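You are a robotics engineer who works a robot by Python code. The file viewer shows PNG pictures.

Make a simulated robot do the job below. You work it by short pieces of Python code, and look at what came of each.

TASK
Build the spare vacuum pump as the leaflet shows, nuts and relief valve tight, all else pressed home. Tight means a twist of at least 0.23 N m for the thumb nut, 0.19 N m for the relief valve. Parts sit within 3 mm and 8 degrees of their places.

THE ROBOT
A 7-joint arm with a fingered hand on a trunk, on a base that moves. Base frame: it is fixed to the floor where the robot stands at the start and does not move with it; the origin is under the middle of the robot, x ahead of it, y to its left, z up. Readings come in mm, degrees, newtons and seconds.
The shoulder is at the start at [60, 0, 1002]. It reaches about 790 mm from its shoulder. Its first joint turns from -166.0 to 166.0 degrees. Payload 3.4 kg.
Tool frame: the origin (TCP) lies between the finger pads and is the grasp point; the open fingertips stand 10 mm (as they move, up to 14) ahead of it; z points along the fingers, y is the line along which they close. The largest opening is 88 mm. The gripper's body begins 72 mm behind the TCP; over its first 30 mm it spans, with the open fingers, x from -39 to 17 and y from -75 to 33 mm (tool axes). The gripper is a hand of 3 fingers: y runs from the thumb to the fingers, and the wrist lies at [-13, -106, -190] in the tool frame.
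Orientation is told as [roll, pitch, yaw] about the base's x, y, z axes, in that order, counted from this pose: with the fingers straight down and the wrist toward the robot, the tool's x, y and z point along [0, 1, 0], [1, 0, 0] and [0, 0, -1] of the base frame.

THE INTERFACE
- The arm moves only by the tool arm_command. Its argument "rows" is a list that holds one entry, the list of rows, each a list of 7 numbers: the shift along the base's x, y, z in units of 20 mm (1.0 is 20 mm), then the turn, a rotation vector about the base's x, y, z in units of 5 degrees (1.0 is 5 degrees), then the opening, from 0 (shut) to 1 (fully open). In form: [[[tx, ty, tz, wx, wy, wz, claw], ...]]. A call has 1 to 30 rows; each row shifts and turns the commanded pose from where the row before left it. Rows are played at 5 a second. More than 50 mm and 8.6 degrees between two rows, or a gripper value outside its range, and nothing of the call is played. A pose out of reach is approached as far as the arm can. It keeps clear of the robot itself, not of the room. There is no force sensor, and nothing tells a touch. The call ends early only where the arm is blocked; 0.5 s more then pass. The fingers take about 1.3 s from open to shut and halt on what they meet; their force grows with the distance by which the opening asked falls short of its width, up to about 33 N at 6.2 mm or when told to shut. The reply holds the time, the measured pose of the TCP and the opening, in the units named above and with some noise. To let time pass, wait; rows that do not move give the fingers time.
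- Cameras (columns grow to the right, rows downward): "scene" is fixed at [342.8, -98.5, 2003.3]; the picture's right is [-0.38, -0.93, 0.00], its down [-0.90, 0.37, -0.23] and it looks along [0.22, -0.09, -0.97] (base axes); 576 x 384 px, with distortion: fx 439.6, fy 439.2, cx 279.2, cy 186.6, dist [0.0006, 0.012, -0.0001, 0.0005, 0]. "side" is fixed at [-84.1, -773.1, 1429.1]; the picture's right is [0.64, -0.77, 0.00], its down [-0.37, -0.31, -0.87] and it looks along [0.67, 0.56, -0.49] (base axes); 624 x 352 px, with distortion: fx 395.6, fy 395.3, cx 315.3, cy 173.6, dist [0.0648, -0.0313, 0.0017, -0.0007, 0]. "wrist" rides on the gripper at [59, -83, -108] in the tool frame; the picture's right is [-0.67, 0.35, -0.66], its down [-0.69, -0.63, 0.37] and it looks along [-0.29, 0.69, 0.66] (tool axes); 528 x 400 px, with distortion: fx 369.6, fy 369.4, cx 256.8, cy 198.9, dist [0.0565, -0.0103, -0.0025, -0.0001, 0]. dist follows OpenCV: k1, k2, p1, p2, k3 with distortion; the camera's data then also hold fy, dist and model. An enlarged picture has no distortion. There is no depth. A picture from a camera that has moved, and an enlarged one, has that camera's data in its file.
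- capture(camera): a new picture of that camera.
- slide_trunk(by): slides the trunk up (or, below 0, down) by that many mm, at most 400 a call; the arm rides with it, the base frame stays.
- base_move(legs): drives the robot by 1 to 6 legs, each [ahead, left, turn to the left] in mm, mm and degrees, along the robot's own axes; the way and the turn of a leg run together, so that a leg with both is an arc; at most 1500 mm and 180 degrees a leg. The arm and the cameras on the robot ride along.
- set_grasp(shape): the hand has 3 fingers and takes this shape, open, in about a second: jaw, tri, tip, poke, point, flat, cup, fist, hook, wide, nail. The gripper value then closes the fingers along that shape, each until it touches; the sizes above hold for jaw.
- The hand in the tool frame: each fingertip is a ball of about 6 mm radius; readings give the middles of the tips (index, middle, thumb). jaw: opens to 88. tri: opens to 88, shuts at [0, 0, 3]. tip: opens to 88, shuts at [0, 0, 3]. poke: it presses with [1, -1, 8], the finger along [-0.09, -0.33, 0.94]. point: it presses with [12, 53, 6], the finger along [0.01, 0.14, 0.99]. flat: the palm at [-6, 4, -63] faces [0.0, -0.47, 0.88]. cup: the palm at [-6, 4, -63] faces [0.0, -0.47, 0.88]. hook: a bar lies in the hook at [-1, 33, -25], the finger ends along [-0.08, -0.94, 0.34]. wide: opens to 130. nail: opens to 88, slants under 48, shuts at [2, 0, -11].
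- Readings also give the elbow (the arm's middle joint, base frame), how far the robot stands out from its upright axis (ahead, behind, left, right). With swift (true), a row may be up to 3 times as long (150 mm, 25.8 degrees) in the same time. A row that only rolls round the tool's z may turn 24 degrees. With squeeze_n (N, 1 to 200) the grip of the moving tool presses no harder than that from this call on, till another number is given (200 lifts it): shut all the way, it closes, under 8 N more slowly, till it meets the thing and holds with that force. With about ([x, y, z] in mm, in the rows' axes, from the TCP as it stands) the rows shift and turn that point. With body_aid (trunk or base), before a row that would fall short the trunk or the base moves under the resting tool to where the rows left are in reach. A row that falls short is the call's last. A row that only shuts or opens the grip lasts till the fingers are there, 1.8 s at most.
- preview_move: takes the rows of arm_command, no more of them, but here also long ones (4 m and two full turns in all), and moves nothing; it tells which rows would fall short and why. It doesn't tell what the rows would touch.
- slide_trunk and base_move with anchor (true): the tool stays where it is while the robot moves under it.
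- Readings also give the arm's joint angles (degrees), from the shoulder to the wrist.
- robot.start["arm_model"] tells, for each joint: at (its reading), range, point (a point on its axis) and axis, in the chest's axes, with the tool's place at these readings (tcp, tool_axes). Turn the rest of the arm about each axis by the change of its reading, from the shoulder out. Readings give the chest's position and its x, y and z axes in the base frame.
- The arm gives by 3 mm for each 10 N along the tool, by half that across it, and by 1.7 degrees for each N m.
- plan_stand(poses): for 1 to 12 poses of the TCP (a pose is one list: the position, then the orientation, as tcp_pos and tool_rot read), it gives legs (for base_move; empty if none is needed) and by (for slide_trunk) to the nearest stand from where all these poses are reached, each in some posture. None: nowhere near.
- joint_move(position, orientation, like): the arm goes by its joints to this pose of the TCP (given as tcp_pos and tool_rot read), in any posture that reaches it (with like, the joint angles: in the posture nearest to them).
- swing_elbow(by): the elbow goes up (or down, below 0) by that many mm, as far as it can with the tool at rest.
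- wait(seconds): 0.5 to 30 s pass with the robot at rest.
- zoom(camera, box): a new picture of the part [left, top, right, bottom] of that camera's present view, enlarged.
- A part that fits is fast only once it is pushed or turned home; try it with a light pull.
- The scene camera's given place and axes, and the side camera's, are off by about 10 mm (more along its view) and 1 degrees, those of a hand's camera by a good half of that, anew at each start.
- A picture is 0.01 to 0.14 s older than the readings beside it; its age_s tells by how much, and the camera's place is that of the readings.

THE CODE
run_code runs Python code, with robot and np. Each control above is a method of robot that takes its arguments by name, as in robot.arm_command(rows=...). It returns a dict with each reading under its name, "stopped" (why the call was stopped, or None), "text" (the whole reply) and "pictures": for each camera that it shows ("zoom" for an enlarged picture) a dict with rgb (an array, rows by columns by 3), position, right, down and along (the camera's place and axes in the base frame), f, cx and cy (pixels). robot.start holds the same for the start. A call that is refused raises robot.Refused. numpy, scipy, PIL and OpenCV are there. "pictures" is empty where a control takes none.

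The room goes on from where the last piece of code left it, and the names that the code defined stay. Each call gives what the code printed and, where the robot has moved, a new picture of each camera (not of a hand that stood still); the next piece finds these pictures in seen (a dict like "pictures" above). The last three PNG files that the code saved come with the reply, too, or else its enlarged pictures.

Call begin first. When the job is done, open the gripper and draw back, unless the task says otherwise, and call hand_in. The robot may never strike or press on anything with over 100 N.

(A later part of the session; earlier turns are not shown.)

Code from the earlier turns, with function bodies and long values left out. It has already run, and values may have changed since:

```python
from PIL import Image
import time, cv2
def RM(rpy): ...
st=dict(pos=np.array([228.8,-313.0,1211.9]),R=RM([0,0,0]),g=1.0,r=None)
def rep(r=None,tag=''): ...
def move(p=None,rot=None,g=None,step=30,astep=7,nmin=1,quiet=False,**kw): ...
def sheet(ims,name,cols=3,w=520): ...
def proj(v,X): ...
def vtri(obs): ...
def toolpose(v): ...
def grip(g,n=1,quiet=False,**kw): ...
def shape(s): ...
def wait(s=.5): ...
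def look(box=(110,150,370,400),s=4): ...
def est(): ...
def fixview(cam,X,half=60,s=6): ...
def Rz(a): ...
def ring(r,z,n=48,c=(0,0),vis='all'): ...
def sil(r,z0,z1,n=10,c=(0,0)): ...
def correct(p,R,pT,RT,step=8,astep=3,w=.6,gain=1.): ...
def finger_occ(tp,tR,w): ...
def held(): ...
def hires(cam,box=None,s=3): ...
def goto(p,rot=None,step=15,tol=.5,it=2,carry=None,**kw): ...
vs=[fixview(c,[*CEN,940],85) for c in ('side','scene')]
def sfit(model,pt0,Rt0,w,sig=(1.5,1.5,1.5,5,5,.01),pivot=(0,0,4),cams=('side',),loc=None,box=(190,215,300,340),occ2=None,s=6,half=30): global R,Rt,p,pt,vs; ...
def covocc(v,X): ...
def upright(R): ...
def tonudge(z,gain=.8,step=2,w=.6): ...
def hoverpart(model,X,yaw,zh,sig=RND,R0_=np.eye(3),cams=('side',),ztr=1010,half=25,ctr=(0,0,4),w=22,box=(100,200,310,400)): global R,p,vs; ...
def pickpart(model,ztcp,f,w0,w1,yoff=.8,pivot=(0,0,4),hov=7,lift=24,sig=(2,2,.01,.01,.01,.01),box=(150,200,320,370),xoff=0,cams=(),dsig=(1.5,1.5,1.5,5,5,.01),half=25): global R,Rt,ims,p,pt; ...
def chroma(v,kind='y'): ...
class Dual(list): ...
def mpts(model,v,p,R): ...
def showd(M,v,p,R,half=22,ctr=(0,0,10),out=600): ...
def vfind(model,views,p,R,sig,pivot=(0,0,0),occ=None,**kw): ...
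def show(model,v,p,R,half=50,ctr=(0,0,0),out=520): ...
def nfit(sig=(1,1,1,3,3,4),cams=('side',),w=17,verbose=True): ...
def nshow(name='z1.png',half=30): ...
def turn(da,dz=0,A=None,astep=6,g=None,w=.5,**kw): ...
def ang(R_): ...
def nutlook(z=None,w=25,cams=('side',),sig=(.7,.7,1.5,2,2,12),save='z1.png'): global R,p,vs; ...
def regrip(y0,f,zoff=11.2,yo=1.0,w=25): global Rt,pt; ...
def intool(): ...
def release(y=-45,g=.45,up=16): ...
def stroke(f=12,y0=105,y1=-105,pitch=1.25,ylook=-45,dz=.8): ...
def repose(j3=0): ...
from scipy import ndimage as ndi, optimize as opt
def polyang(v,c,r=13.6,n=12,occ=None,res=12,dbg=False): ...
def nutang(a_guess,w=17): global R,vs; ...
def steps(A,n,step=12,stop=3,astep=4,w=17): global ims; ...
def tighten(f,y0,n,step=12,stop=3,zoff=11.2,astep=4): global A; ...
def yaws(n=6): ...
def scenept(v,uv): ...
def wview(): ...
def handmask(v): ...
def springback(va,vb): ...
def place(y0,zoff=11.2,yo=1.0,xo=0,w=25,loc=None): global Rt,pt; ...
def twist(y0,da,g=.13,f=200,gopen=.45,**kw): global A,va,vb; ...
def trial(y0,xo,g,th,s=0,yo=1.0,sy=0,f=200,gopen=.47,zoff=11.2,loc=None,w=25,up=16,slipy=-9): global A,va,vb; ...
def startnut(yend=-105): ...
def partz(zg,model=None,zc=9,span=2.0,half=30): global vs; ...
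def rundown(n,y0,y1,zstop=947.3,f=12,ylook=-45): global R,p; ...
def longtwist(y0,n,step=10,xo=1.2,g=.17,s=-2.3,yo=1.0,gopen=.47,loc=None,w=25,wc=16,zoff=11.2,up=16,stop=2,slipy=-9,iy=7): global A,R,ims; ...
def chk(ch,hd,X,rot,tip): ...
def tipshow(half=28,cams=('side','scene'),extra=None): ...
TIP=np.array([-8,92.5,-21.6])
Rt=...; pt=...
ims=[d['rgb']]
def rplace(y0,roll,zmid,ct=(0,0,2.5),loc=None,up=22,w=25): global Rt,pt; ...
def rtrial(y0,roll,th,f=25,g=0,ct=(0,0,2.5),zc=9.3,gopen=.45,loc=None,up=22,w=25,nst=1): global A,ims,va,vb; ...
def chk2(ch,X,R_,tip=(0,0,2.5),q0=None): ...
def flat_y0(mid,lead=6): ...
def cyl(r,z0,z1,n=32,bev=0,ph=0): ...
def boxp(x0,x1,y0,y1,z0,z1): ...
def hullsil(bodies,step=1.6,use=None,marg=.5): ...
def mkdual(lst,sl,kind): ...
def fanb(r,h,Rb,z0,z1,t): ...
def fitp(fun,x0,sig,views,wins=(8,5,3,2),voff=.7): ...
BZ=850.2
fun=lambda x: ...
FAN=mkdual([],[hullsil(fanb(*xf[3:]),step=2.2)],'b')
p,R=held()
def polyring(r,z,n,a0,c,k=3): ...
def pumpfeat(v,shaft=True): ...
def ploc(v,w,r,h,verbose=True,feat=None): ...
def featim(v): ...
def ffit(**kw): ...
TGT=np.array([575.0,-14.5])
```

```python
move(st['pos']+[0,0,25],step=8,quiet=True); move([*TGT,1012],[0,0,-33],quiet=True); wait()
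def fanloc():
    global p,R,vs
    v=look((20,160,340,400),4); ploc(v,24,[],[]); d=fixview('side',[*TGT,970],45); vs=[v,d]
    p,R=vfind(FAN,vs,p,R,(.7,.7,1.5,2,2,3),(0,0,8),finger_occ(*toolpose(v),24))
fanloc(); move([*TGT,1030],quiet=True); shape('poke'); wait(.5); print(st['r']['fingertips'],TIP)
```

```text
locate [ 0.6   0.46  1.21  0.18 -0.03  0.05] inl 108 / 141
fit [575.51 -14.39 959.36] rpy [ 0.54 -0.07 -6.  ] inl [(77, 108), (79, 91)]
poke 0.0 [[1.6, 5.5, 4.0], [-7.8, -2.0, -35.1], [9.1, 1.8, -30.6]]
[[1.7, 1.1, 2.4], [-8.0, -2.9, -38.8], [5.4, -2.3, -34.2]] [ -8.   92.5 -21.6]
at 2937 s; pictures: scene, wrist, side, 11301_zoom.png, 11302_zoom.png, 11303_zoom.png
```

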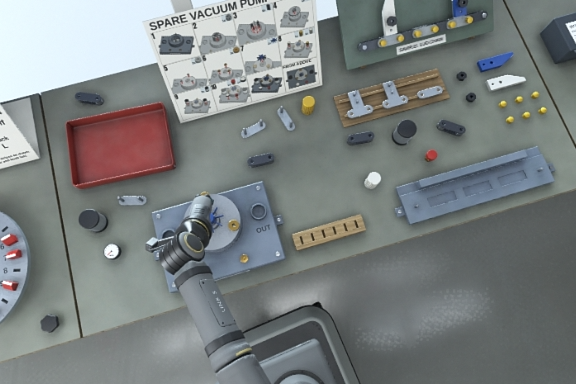

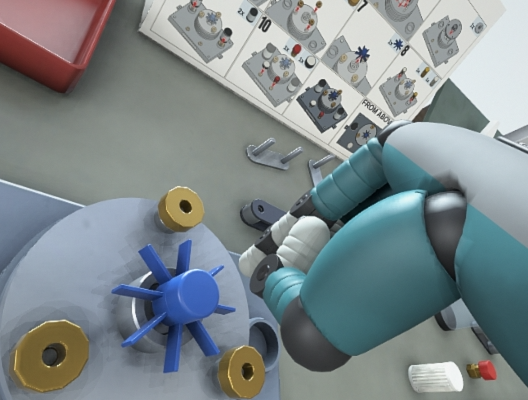

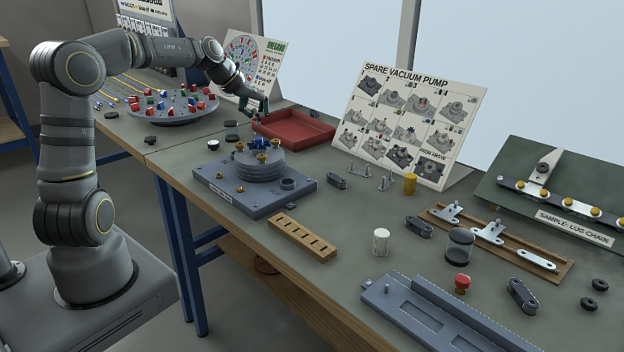

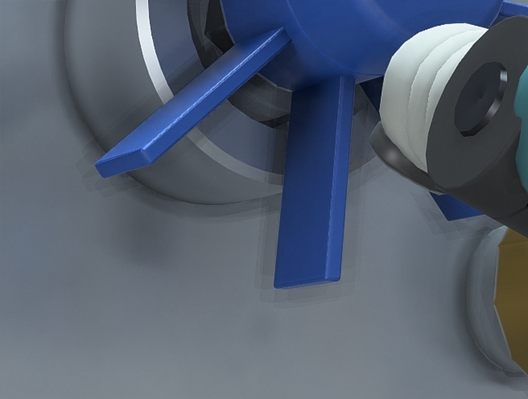

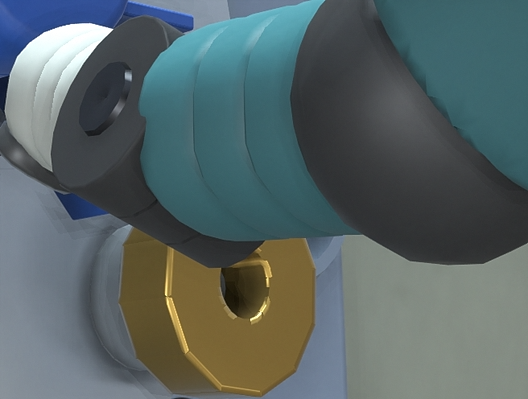

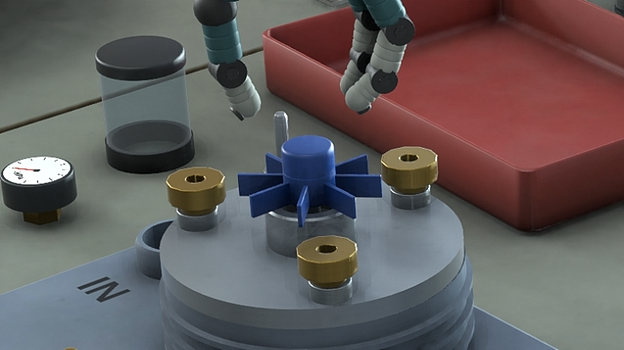

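```python
def zfit(model,P,R_,cam='side',half=45,span=4,d=None,zc=10):
    d=d or fixview(cam,np.array(P)+[0,0,zc],half); k=chroma(d,model.kind) if getattr(model,'kind',None) else d
    g=np.log(k['rgb'].astype(np.float32).mean(2)+15); gy,gx=[ndi.gaussian_filter(g,1.0,order=o) for o in ((1,0),(0,1))]
    X,T=mpts(model,k,np.array(P,float),R_); X=X@R_.T+P; T=T@R_.T; t=proj(k,X+.1*T)-proj(k,X); t/=np.linalg.norm(t,axis=1)[:,None]; zs=np.arange(-span,span+.01,.05); sc=[]
    for z in zs:
        u=proj(k,X+[0,0,z])[:,::-1].T; sc.append(np.sqrt(abs(-t[:,1]*ndi.map_coordinates(gx,u,order=1)+t[:,0]*ndi.map_coordinates(gy,u,order=1))).mean())
    return round(P[2]+zs[int(np.argmax(sc))],2),d
def press(X,ztop,depths,meas_,tip=(1.5,0,8),rot=None,hover=10):
    global ims
    R_=st['R'] if rot is None else RM(rot); P=np.r_[X[:2],ztop]-R_@np.array(tip,float); ims=[]
    goto(P+[0,0,hover],R_,step=10,it=1,tol=.8); off=st['pos']-est()[0]; z0,d=meas_(); print('before',z0)
    for dp in depths:
        move(P+off-[0,0,dp],step=2,quiet=True); wait(.6); tp=est()[0]; z,d=meas_(); f=st['r']['fingertips'][0]
        print('depth',dp,'tool z',tp[2].round(1),'F %.0f'%((tp[2]-(P[2]-dp))/.3),'tip',f,'xy',(tp+R_@f)[:2].round(1),'part z',z); ims.append(d['rgb'])
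        if np.linalg.norm((tp+R_@f)[:2]-X[:2])>8: print('finger wandering'); break
    move(P+off+[0,0,hover+8],step=4,quiet=True); wait(.6); z,d=meas_(); print('after',z); ims.append(d['rgb']); sheet(ims[-2:],'z1.png',2,620); return z
Pf=np.r_[TGT,958.5]; Rf=Rz(-6)
press(TGT,984,(1,3,5,7,9),lambda:zfit(FAN,Pf,Rf))
```

```text
goto [ 574.18  -15.76 1002.  ] at [ 574.7   -15.56 1002.53] [  0.05  -0.24 -32.61] cmd [ 574.59  -18.17 1002.74] w 0.0 J [-40, 13, -32, 96, -24, 47, 56]
before 959.35
depth 1 tool z 994.2 F 11 tip [1.2, -1.0, 2.6] xy [574.7 -15.1] part z 959.3
depth 3 tool z 994.2 F 17 tip [2.0, 0.3, 2.0] xy [576.5 -15.4] part z 959.3
depth 5 tool z 994.2 F 24 tip [2.0, 0.3, 2.0] xy [577.6 -15.2] part z 959.3
OFF/SHORT [574.08 -18.37 985.21] time: 2943.7
tcp_pos: [576.5, -18.1, 994.5]
tool_rot: [0.5, -0.7, -32.6]
grip_width: 0.0
shape: poke
fingertips: [[2.1, -0.7, 2.3], [-8.0, -4.4, -40.1], [5.0, -2.4, -35.3]]
joint angles: [-39.8, 13.2, -32.0, 97.6, -25.1, 44.7, 56.9]
elbow: [173.1, -9.7, 1244.9]
joints allow a turn about the tool's z of: [90.0, -150.0]
trunk travel left (down, up): [-476.0, 114.0]
robot x, y, heading: [37.5, -51.1,
depth 7 tool z 993.6 F 29 tip [1.9, -3.4, 0.8] xy [574.6 -15.7] part z 959.3
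OFF/SHORT [574.08 -18.37 983.21] time: 2945.2
tcp_pos: [576.9, -19.5, 991.7]
tool_rot: [0.6, -0.6, -32.6]
grip_width: 0.0
shape: poke
fingertips: [[3.7, -7.6, -0.5], [-8.0, -4.4, -40.1], [5.4, -3.0, -35.1]]
joint angles: [-39.5, 13.5, -31.9, 97.6, -24.8, 44.5, 56.7]
elbow: [175.7, -7.6, 1249.9]
joints allow a turn about the tool's z of: [90.0, -150.0]
trunk travel left (down, up): [-476.0, 114.0]
robot x, y, heading: [37.4, -51.1
depth 9 tool z 990.9 F 26 tip [2.5, -6.7, -1.4] xy [571.6 -13. ] part z 959.3
after 959.35
at 2948 s; pictures: scene, wrist, side, z1.png
```

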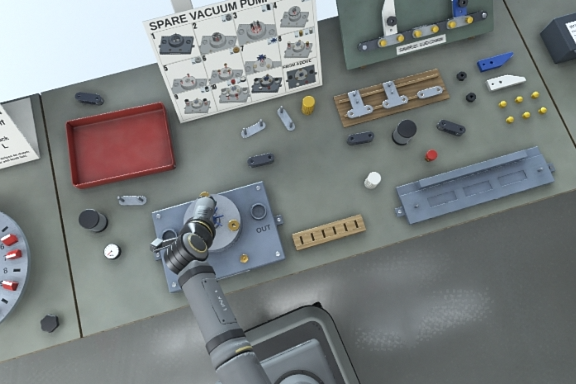

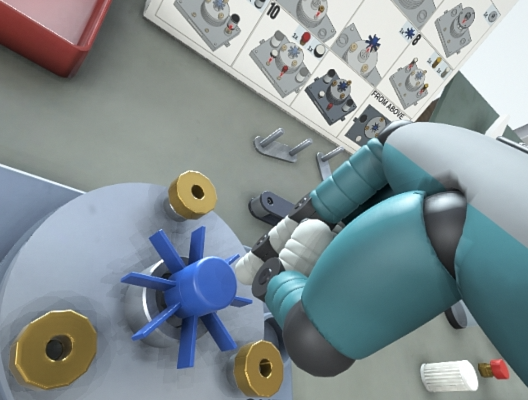

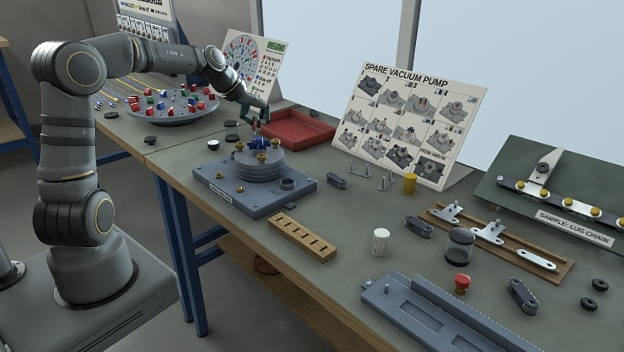

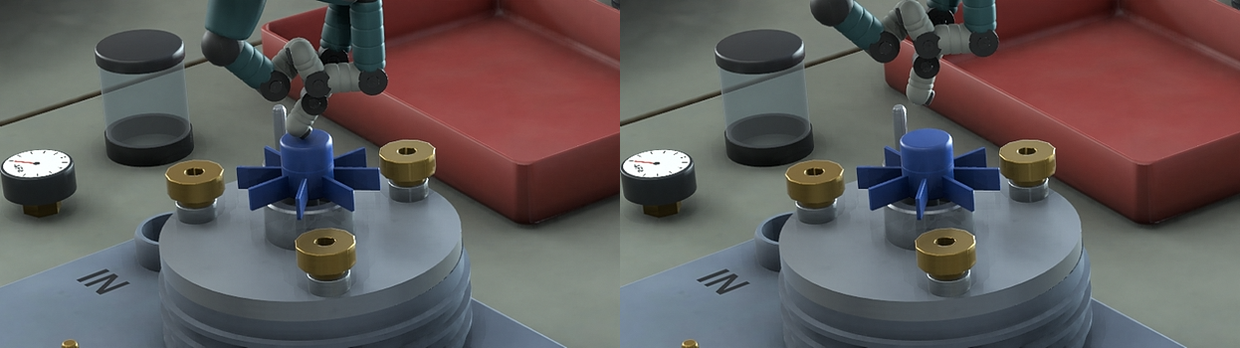

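```python
move([*TGT,1030],quiet=True); shape('tri'); grip(.42); wait(.5)
R_=RM([0,0,-33]); goto([*(TGT-.8*R_[:2,1]),995],R_,step=8,it=1,tol=.7); 
move(st['pos']+[0,0,-12.5],step=3,quiet=True); wait(.6); grip(0,squeeze_n=4); wait(.6); rep(); print(zfit(FAN,Pf,Rf)[0],est()[0])
for i in range(3):
    move(st['pos']+[0,0,1.2],step=1,quiet=True); wait(.6); z,d=zfit(FAN,Pf,Rf); tp=est()[0]; print('fan',z,'tool',tp[2].round(1),'dz',(tp[2]-st['pos'][2]).round(1),st['r']['fingertips'])
Image.fromarray(d['rgb']).save('z1.png')
```

```text
tri 81.8 [[6.7, 47.8, 2.8], [-7.4, 46.4, 4.4], [0.1, -48.1, 1.5]]
grip 0.42 w 35.3 [[7.2, 23.7, 3.6], [-7.2, 23.9, 3.4], [0.2, -23.2, 2.4]]
goto [574.33 -14.06 995.  ] at [573.6  -13.19 995.42] [  0.05  -0.1  -32.68] cmd [575.32 -15.4  994.59] w 37.4 J [-40, 13, -31, 97, -25, 46, 57]
grip 0 w 18.0 [[6.5, 14.0, 4.5], [-6.9, 15.0, 4.3], [-0.7, -17.3, 2.7]]
 t 2959.2 pos [575.1 -14.3 980.7] rot [0.0, -0.1, -32.6] err [-0.22  1.1  -1.39] [-0.05 -0.08  0.4 ] w 17.8 J [-40, 14, -31, 98, -25, 44, 58] stop None
959.3 [575.11 -13.4  981.36]
fan 959.25 tool 982.2 dz -1.0 [[8.5, 14.4, 3.0], [-6.4, 15.1, 2.7], [-0.3, -15.6, 1.8]]
fan 959.3 tool 982.2 dz -2.2 [[8.5, 14.4, 3.0], [-6.4, 15.1, 2.7], [-0.1, -16.8, 2.1]]
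fan 959.3 tool 983.1 dz -2.6 [[8.5, 14.4, 3.0], [-6.4, 15.1, 2.7], [1.5, -16.6, 2.0]]
at 2963 s; pictures: scene, wrist, side, z1.png
```

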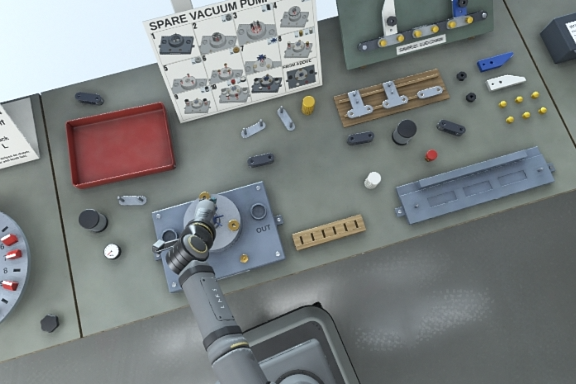

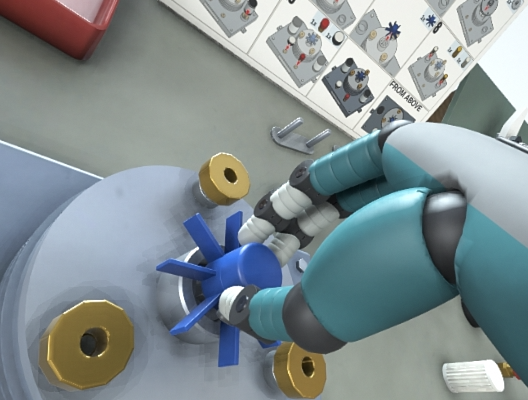

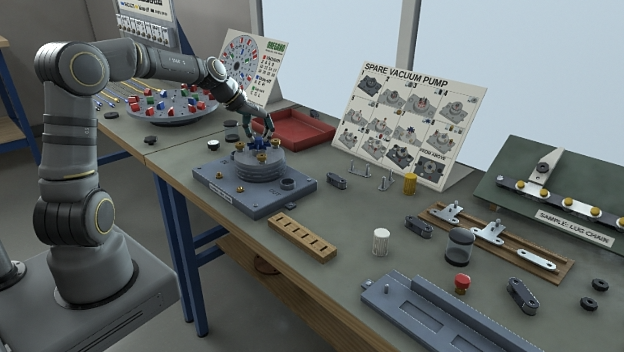

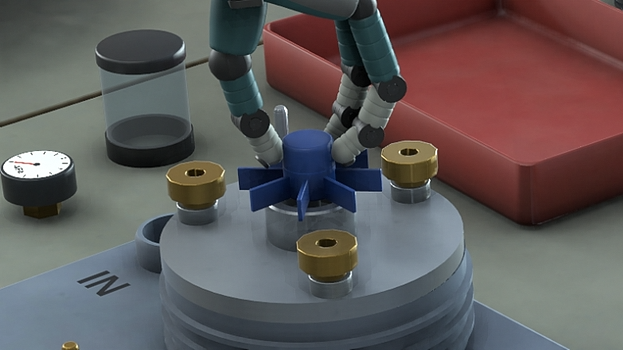

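```python
move(st['pos']+[0,0,-2.5],quiet=True); grip(.45); wait(.5); move(st['pos']+[0,0,55],step=10,quiet=True)
grip(.6); move([530,-430,1035],[0,0,-25],step=30); move([530,-435,965],step=15); wait()
v1=hires('wrist',[30,20,400,400],3); Image.fromarray(v1['rgb']).save('z1.png')
move([540,-470,975],[0,0,-75],step=15); wait(); v2=hires('wrist',[0,20,400,400],3); Image.fromarray(v2['rgb']).save('z2.png')
d1=fixview('side',[560,-520,880],130); Image.fromarray(d1['rgb']).save('z3.png')
```

```text
grip 0.45 w 37.6 [[6.6, 25.7, 3.8], [-6.7, 25.1, 4.5], [-0.5, -26.2, 1.9]]
grip 0.6 w 51.6 [[6.7, 31.0, 4.7], [-7.2, 31.8, 3.8], [-0.3, -32.8, 2.3]]
 t 2971.9 pos [ 530.4 -426.9 1036.7] rot [0.2, -0.1, -24.7] err [0.4 3.1 1.7] [ 0.14 -0.17  0.3 ] w 51.6 J [29, 34, -29, 60, 37, 57, -36] stop None
 t 2973.6 pos [ 530.2 -433.4  966.1] rot [0.2, -0.1, -24.6] err [0.2 1.6 1.1] [ 0.14 -0.17  0.4 ] w 51.6 J [28, 36, -29, 71, 42, 47, -44] stop None
 t 2976.2 pos [ 540.7 -469.9  974. ] rot [-0.1, -0.2, -74.6] err [ 0.7  0.1 -1. ] [-0.22  0.04  0.4 ] w 51.6 J [13, 53, -56, 54, 27, 54, 24] stop None
at 2977 s; pictures: scene, wrist, side, z1.png, z2.png, z3.png
```

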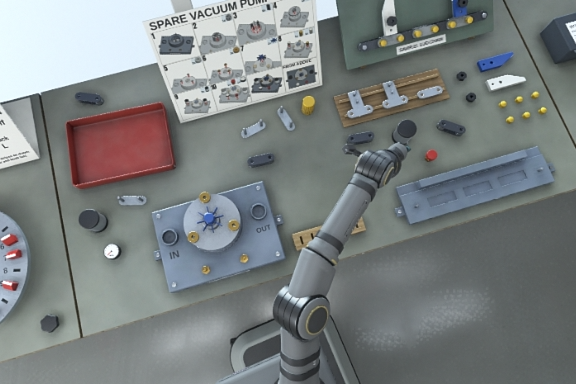

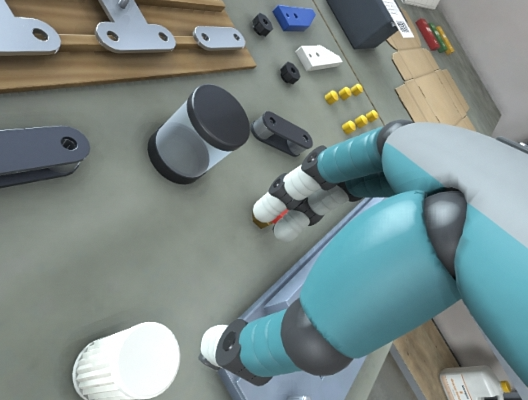

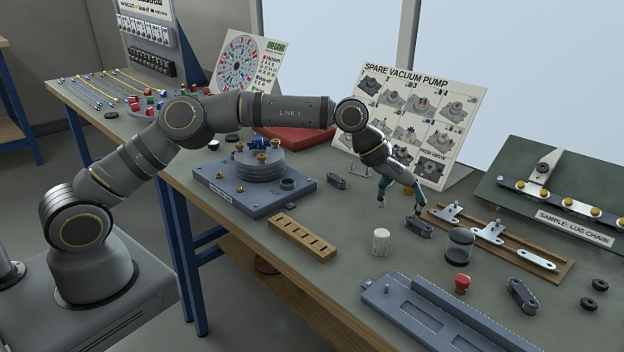

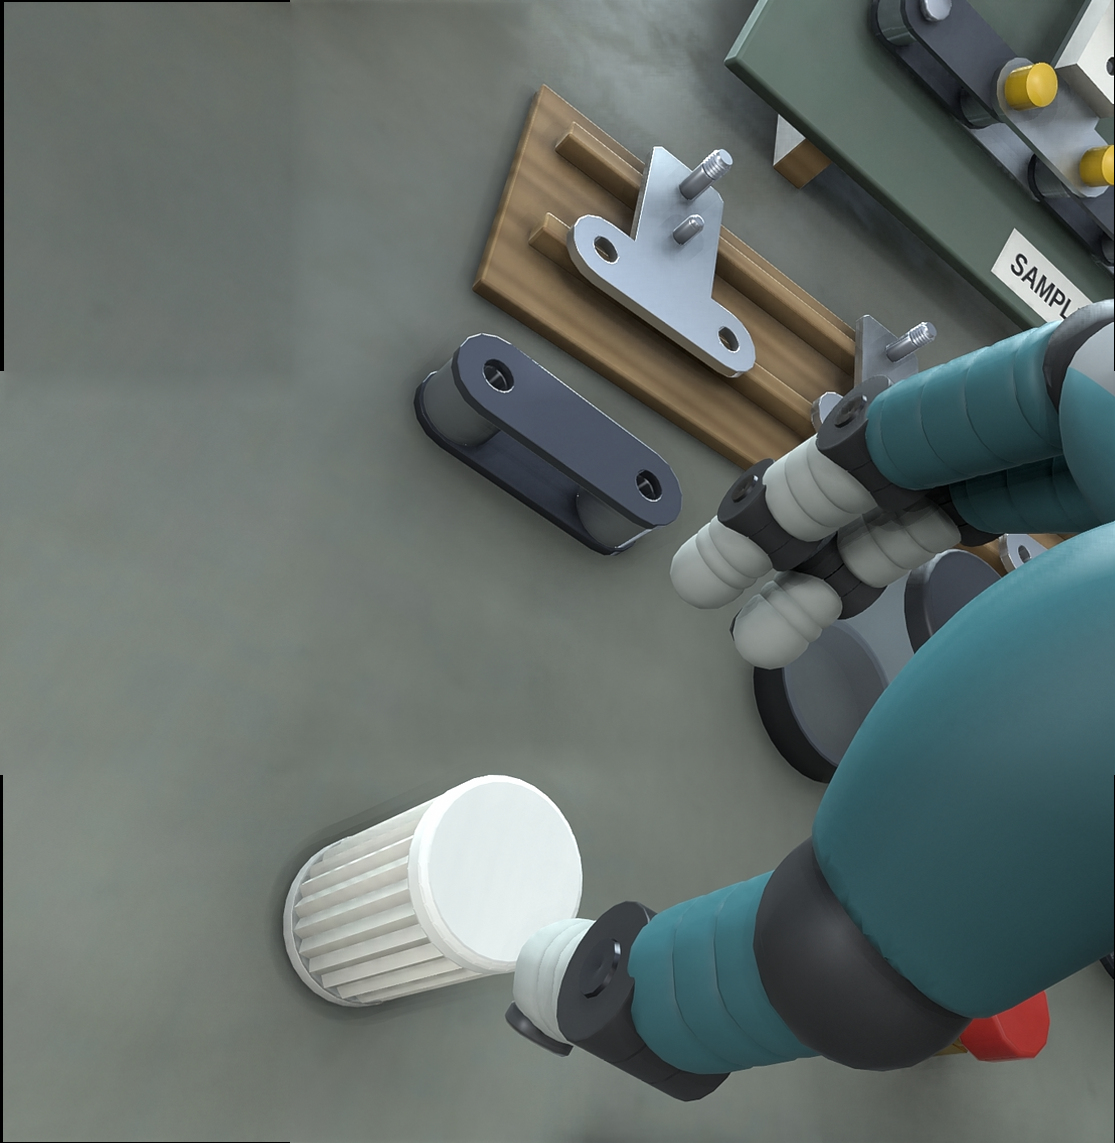

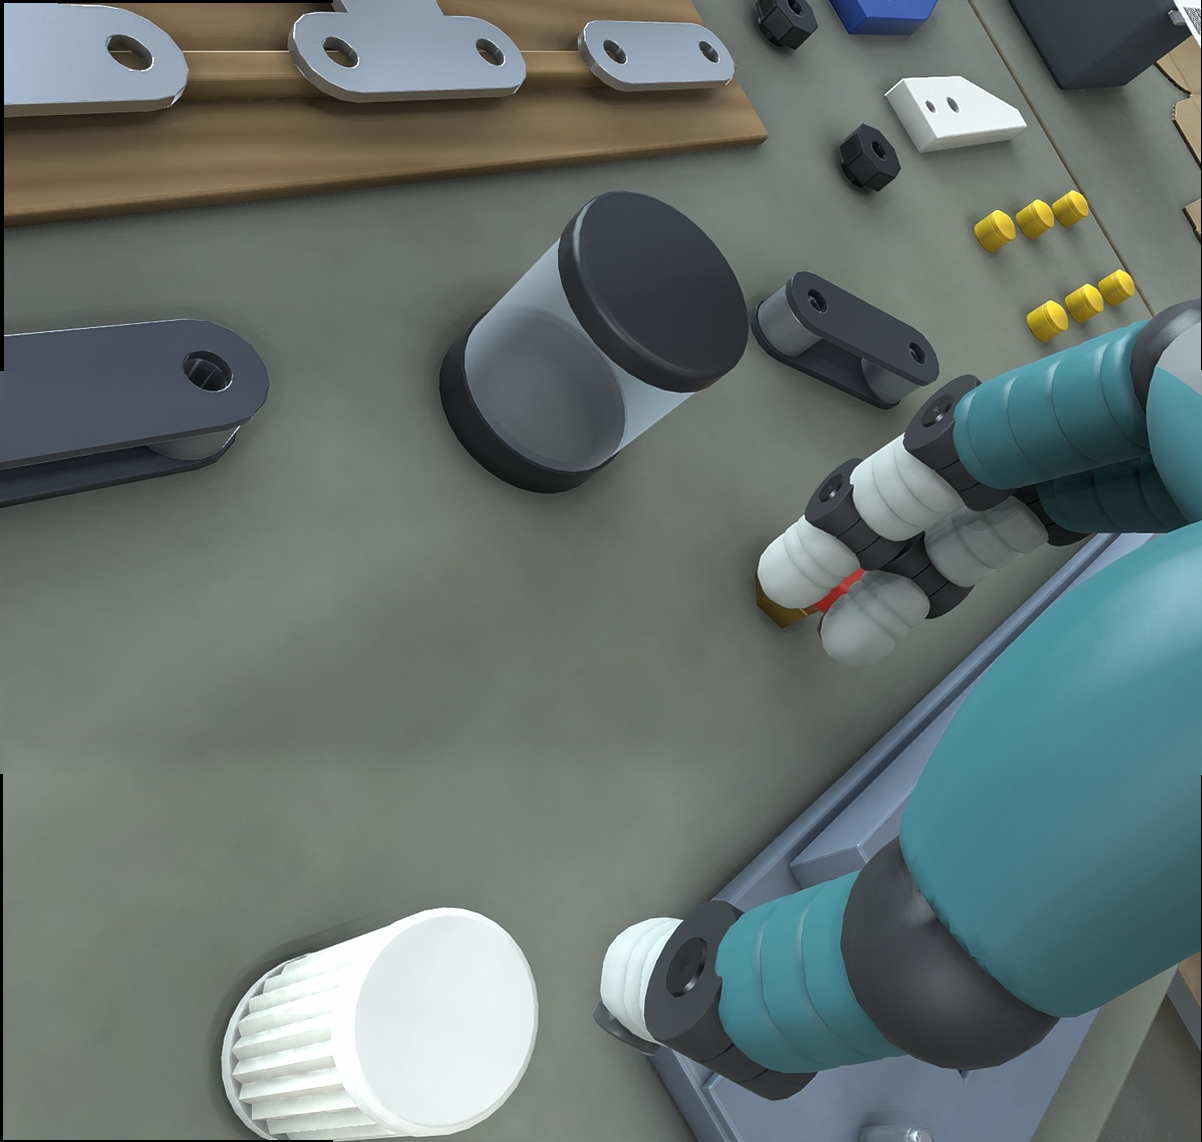

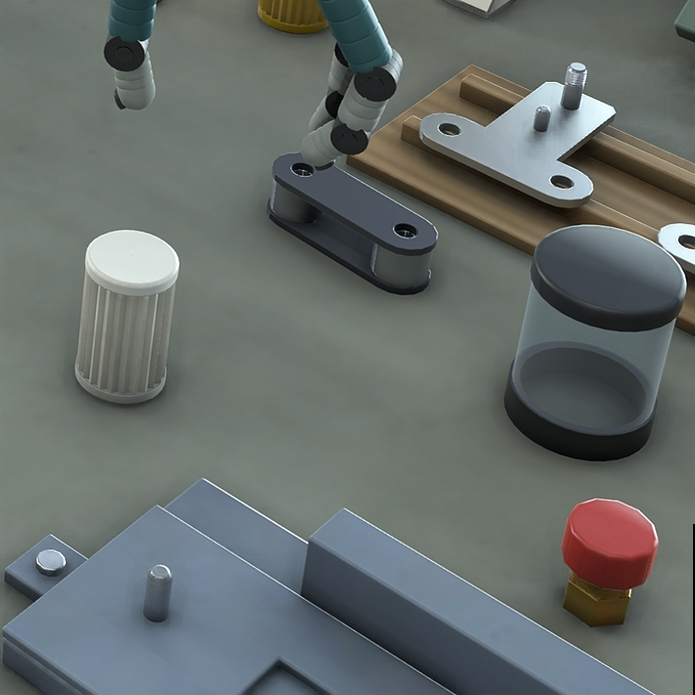

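```python
print(vtri([(v1,(500,868)),(v2,(445,1015)),(d1,(133,256))]), vtri([(v2,(660,282)),(d1,(610,268))]))
def filtm(r,h): return [ring(r,.4,40,vis='front'),ring(r-.1,h-.5,40,vis='back'),ring(r,h-4,40,vis='front'),sil(r-.5,5,h-5,10)]
X0=vtri([(v1,(500,868)),(v2,(445,1015)),(d1,(133,256))])[0]
fun=lambda x:(filtm(x[2],x[3]),np.array([x[0],x[1],BZ]),np.eye(3))
xw=fitp(fun,[X0[0],X0[1],16,X0[2]-BZ],[2,2,1.5,2],[v1,v2,d1])
def bowlm(r1,h1,r2,r3,z3,H): return [ring(r1,.3,48,vis='front'),ring(r1,h1,48,vis='front'),sil(r1,1,h1-1,3),sil(r2,h1+8,z3-6,8),ring(r3,z3,48,vis='front'),sil(r3,z3+1,H-2,3),ring(r3-.5,H-.7,48,vis='back')]
X1=vtri([(v2,(660,282)),(d1,(610,268))])[0]
fun=lambda x:(bowlm(*x[2:]),np.array([x[0],x[1],BZ]),np.eye(3))
xb=fitp(fun,[X1[0],X1[1],26,11,23.5,25,X1[2]-BZ-9,X1[2]-BZ],[2,2,1.5,2,1.5,1.5,2,2],[v2,d1],wins=(12,8,5,3,2))
sheet([show(filtm(*xw[2:]),k,np.r_[xw[:2],BZ],np.eye(3),40,(0,0,25),500) for k in (v1,v2,d1)]+[show(bowlm(*xb[2:]),k,np.r_[xb[:2],BZ],np.eye(3),50,(0,0,35),500) for k in (v2,d1)],'z1.png',3,500)
```

```text
(array([ 528.52, -445.55,  903.33]), [0.25, 0.7, 0.85]) (array([ 619.54, -583.33,  912.91]), [0.5, 0.5])
fitp [ 528.22 -446.12   16.73   53.83] off [-0.  -0.1 -0.1  0.1  0.1  0.4] [(53, 56), (11, 20), (79, 79)]
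fitp [ 618.49 -583.56   25.61   11.17   24.6    25.56   56.47   64.6 ] off [ 0.1  0.1  0.2 -0.2] [(80, 95), (73, 92)]
at 2977 s; pictures: z1.png
```

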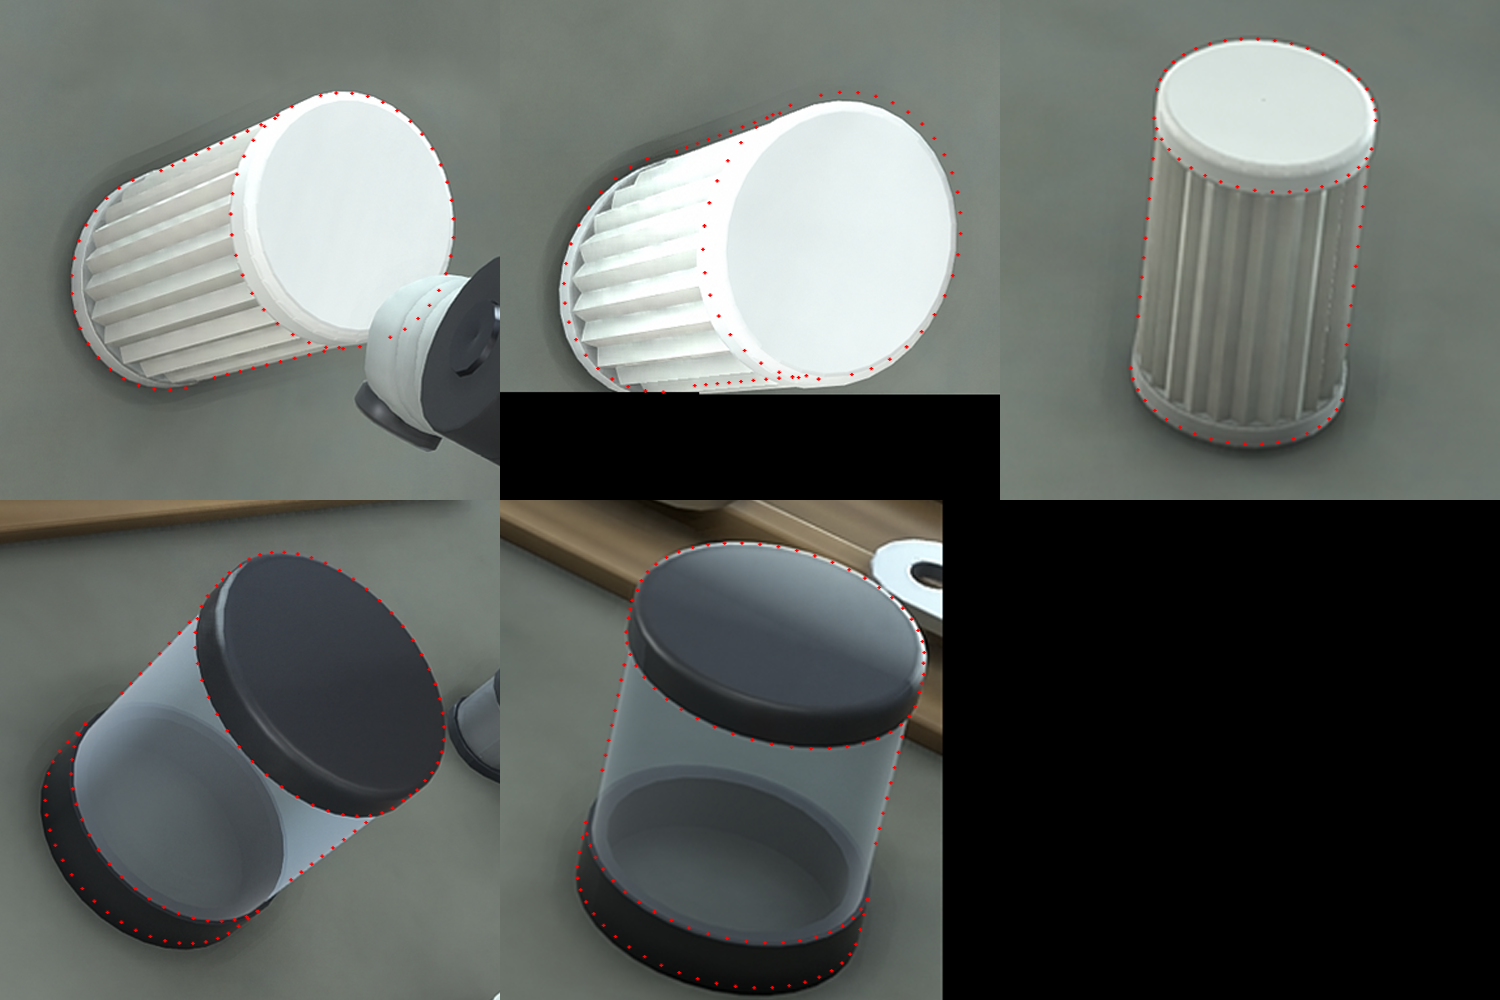

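```python
xb=fitp(fun,[618.5,-583.5,27,10,24.6,25.5,56.5,64.6],[2,2,1,2,1.5,1.5,2,2],[v2,d1],wins=(6,4,3,2))
FIL=filtm(16.6,53.8)
hoverpart(FIL,[528.2,-446.1,BZ],-35,925,sig=(2,2,.01,.01,.01,.01),half=42,ctr=(0,0,27),w=31,box=(90,160,330,400),ztr=970)
pickpart(FIL,BZ+48,8,31,21,yoff=.5,pivot=(0,0,45),hov=18,lift=30,box=(100,170,330,400),cams=('side',),dsig=(1.5,1.5,1.5,5,5,.01),half=45)
```

```text
fitp [ 617.99 -584.08   25.46   10.54   24.46   25.39   56.78   65.22] off [-0.  -0.  -0.2 -0.3] [(44, 66), (86, 94)]
 t 2980.5 pos [ 528.1 -442.5  925.1] rot [-0.1, -0.1, -34.8] err [-0.1  3.6  0.1] [-0.14 -0.02  0.2 ] w 51.6 J [25, 39, -31, 76, 41, 38, -35] stop None
fit [ 528.49 -445.97  850.2 ] rpy [ 0. -0.  0.] inl [(30, 41)]
goto [ 528.08 -445.68  916.2 ] at [ 528.05 -445.67  915.75] [ -0.08  -0.1  -34.74] cmd [ 528.   -449.14  915.95] w 51.6 J [26, 40, -30, 76, 42, 37, -36]
  centre [-1.18  0.48] z 850.2
  centre [-0.24  0.1 ] z 850.2
 t 2986.4 pos [ 524.9 -445.6  898.4] rot [-0.1, -0.1, -34.6] err [-2.16  3.15  1.04] [-0.14 -0.03  0.4 ] w 51.6 J [27, 41, -28, 77, 43, 34, -38] stop None
grip 0 w 26.2 [[7.1, 17.9, 4.2], [-6.6, 16.7, 3.3], [-0.6, -21.8, 2.5]]
fit [ 525.71 -445.89  881.29] rpy [ 0.16  0.81 -0.04] inl [(40, 50), (58, 67)]
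   in tool [ 0.96 -1.71 47.17] axis [ 0.    0.02 -1.  ] tool [ 526.54 -447.52  928.46] w 24.4 [[7.1, 17.9, 4.2], [-7.7, 17.5, 4.8], [-0.6, -22.4, 1.8]] dz 1.1
at 2991 s; pictures: scene, wrist, side, z1.png
```

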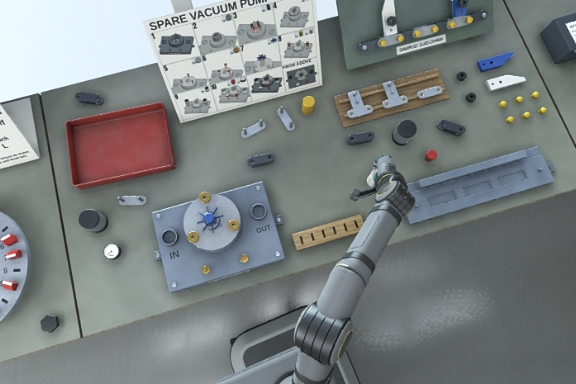

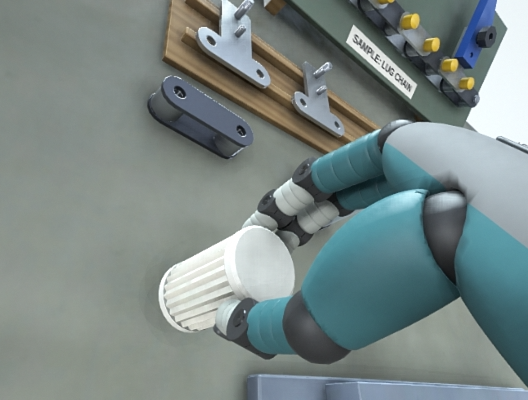

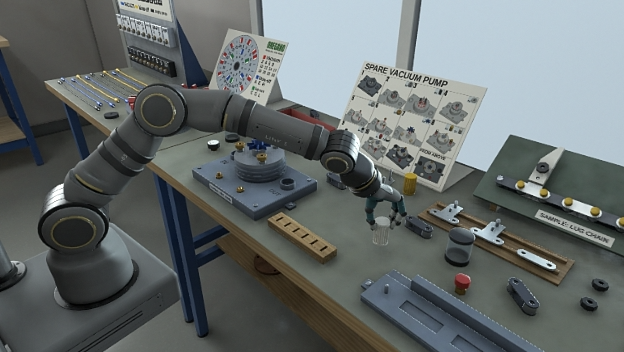

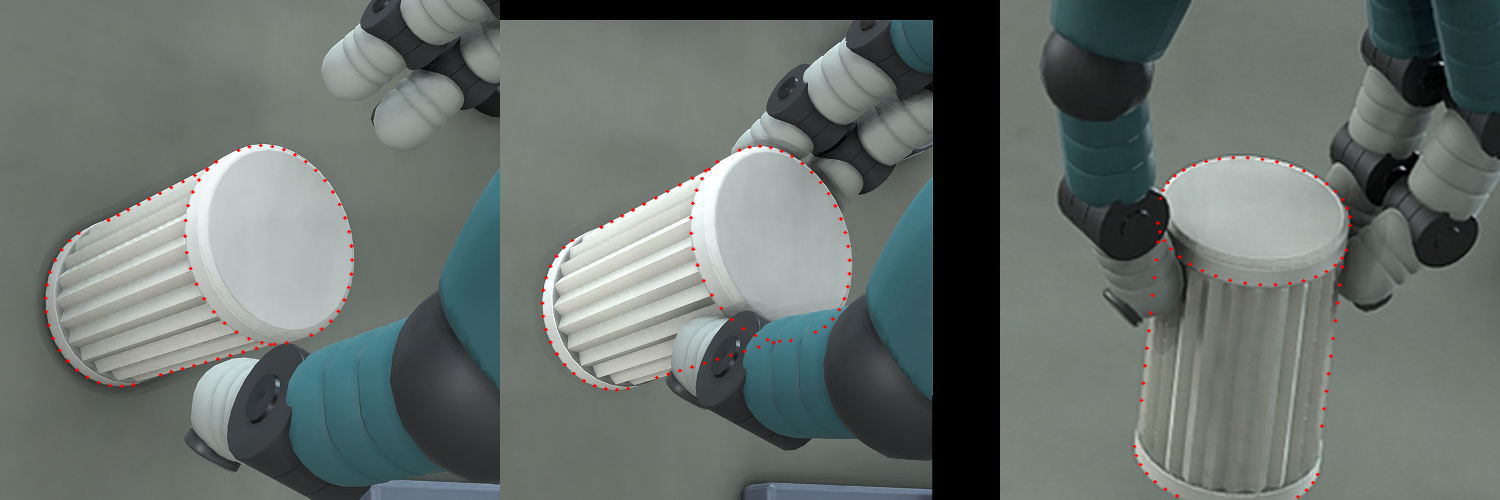

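```python
move([*st['pos'][:2],1060],step=15,quiet=True)
TGT=np.array([587.1,102.8]); p,R=held()
move([560,-150,1070],[0,0,-25],step=25,quiet=True); move([*TGT,1065],[0,0,-25],step=25); wait(.5)
p,R=held(); correct(p,R,[*TGT,935],upright(R),step=12); rep()
sfit(FIL,pt,Rt,21,sig=(1,1,1,3,3,.01),pivot=(0,0,40),cams=('side',),box=(40,150,340,400),s=4,half=70)
Image.fromarray(vs[0]['rgb']).save('z2.png'); sheet([show(FIL,k,p,R,55,(0,0,20),600) for k in vs],'z1.png',2,600)
```

```text
t 3000.3 pos [ 587.7  104.1 1064.2] rot [0.1, -0.1, -24.7] err [ 0.6  1.3 -0.8] [ 0.05 -0.13  0.3 ] w 24.5 J [-46, 22, -28, 73, -18, 62, 52] stop None
 t 3003.5 pos [586.7 100.7 982.7] rot [0.2, -0.8, -24.7] err [-0.59  1.21 -0.35] [ 0.13 -0.08  0.3 ] w 24.5 J [-48, 22, -29, 88, -22, 48, 60] stop None
fit [586.09 104.1  937.04] rpy [ 0.37 -1.28  9.88] inl [(45, 56), (47, 65)]
   in tool [ 2.59 -1.67 45.76] axis [-0.02 -0.   -1.  ] tool [585.98 101.16 982.81] w 24.5 [[8.1, 18.0, 3.4], [-7.7, 17.5, 4.8], [-0.5, -22.4, 3.1]] dz -0.2
at 3003 s; pictures: scene, wrist, side, z2.png, z1.png
```

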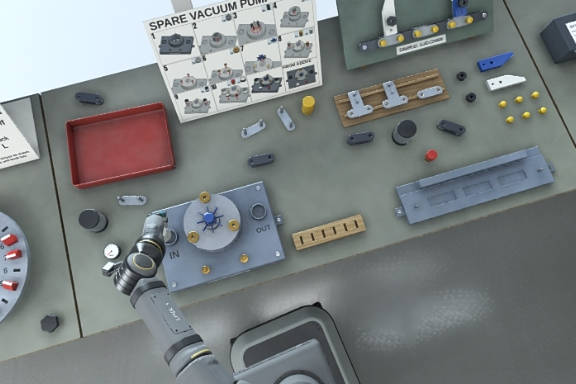

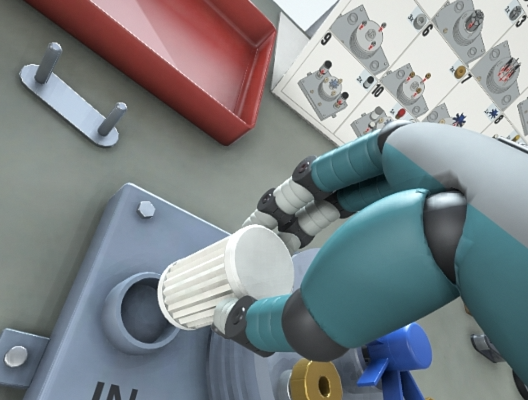

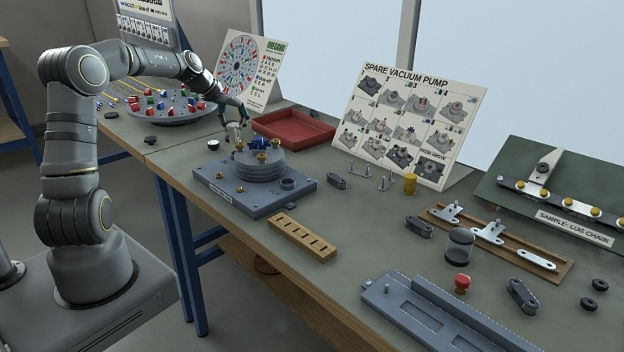

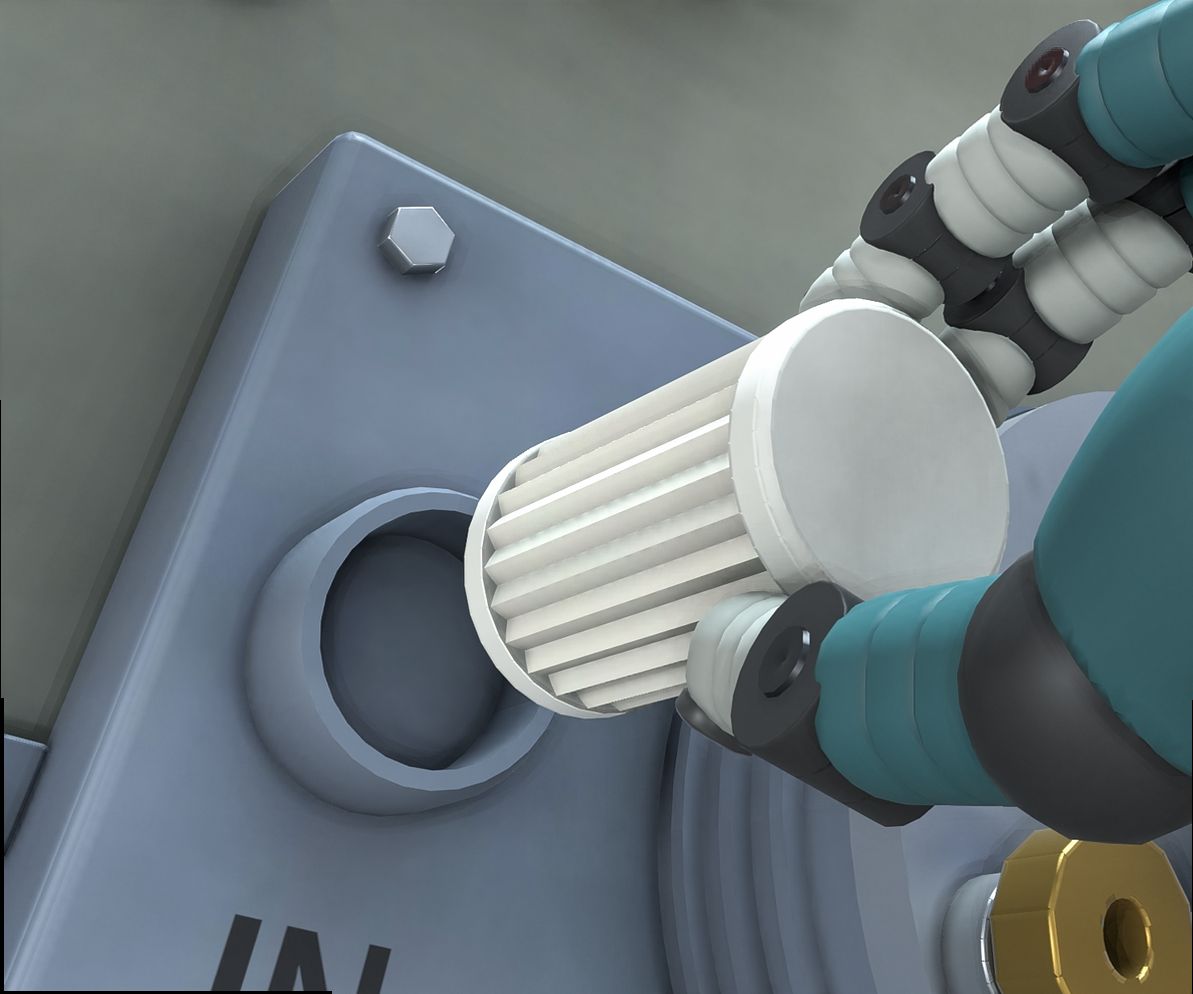

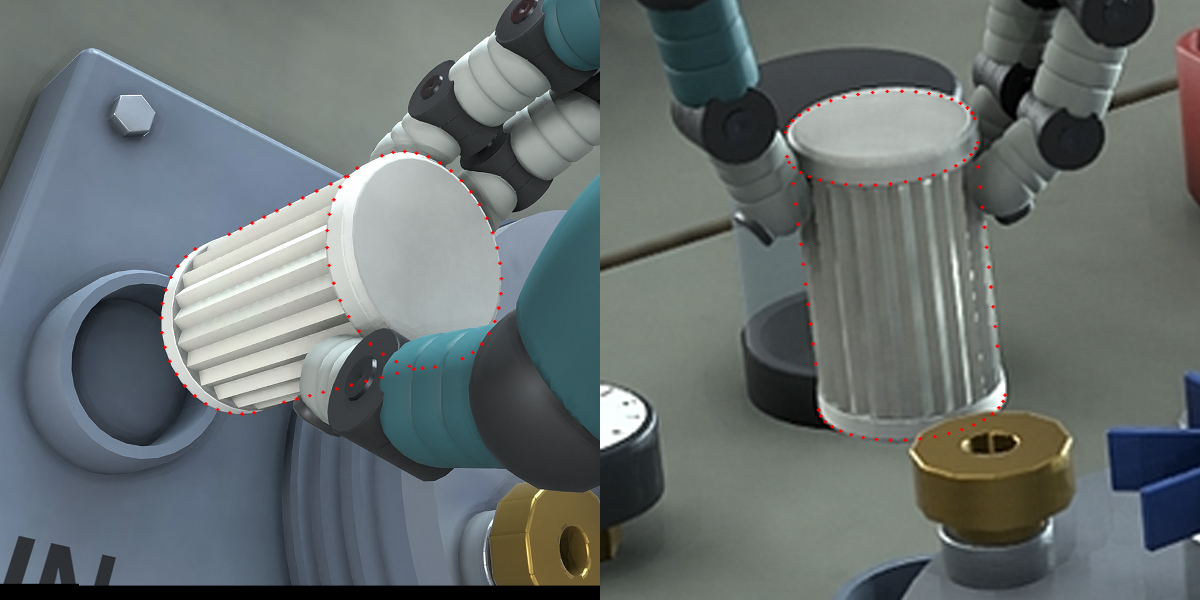

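```python
SOCK={'in':np.array([587.1,102.8]),'out':np.array([562.3,-132.4])}
def sockfeat(name,inner=True,outer=True):
    c=SOCK[name]
    def feat(v):
        M=([ring(17.4,897.3,60)] if inner else [])+([ring(20.0,897.3,60)] if outer else [])+[ring(21.5,882.2,60,vis='front')]
        X,Tn=mpts(M,v,np.r_[c,0],np.eye(3)); X2,T2=pumpfeat(v,False); return np.r_[X+np.r_[c,0],X2],np.r_[Tn,T2]
    return feat
def pfit2(model,w,r,h,feat,pivot,cams=('side',),sig=(.7,.7,.7,2,2,.01),box=(60,170,340,400),half=50):
    sfit(model,pt,Rt,w,sig=sig,pivot=pivot,cams=cams,box=box,s=4,half=half,loc=lambda v:ploc(v,w,r,h,feat=feat),occ2=lambda v,X:covocc(v,X)&(X[:,2]<956))
    print('   off',p[:2]-TGT,'z',p[2].round(1),'axis',R[:2,2])
def pic(model,half=50,ctr=(0,0,20)):
    sheet([show(model,k,p,R,half,ctr,600) for k in vs]+[cv2.resize(featim(vs[0]),(720,600))[:,:600]],'z1.png',3,600)
fw=lambda **k:pfit2(FIL,21,[17.5],[(0,54)],sockfeat('in'),(0,0,40),**k)
fw(); correct(p,R,[*TGT,920],upright(R),step=5); fw(); Image.fromarray(featim(vs[0])).save('z2.png'); pic(FIL)
```

```text
locate [ 0.21  0.15  0.26  0.04 -0.01 -0.03] inl 91 / 97
fit [586.36 104.29 937.09] rpy [ 0.49 -1.34  9.85] inl [(46, 55), (52, 65)]
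   in tool [ 2.59 -1.6  45.93] axis [-0.02 -0.   -1.  ] tool [586.16 101.36 983.02] w 24.5 [[8.1, 18.0, 3.4], [-7.7, 17.5, 4.8], [-0.5, -22.4, 3.1]] dz -0.0
   off [-0.74  1.49] z 937.1 axis [-0.02 -0.01]
locate [-0.29  0.65  0.18  0.03 -0.   -0.01] inl 85 / 92
fit [588.25 102.25 919.04] rpy [-0.66  0.16  9.89] inl [(45, 56), (49, 61)]
   in tool [ 1.59 -1.77 46.14] axis [-0. -0. -1.] tool [589.36 100.69 965.2 ] w 23.2 [[7.9, 17.9, 4.2], [-7.7, 17.5, 4.8], [-0.3, -21.4, 3.4]] dz -0.8
   off [ 1.15 -0.55] z 919.0 axis [0.   0.01]
at 3005 s; pictures: scene, wrist, side, z2.png, z1.png
```

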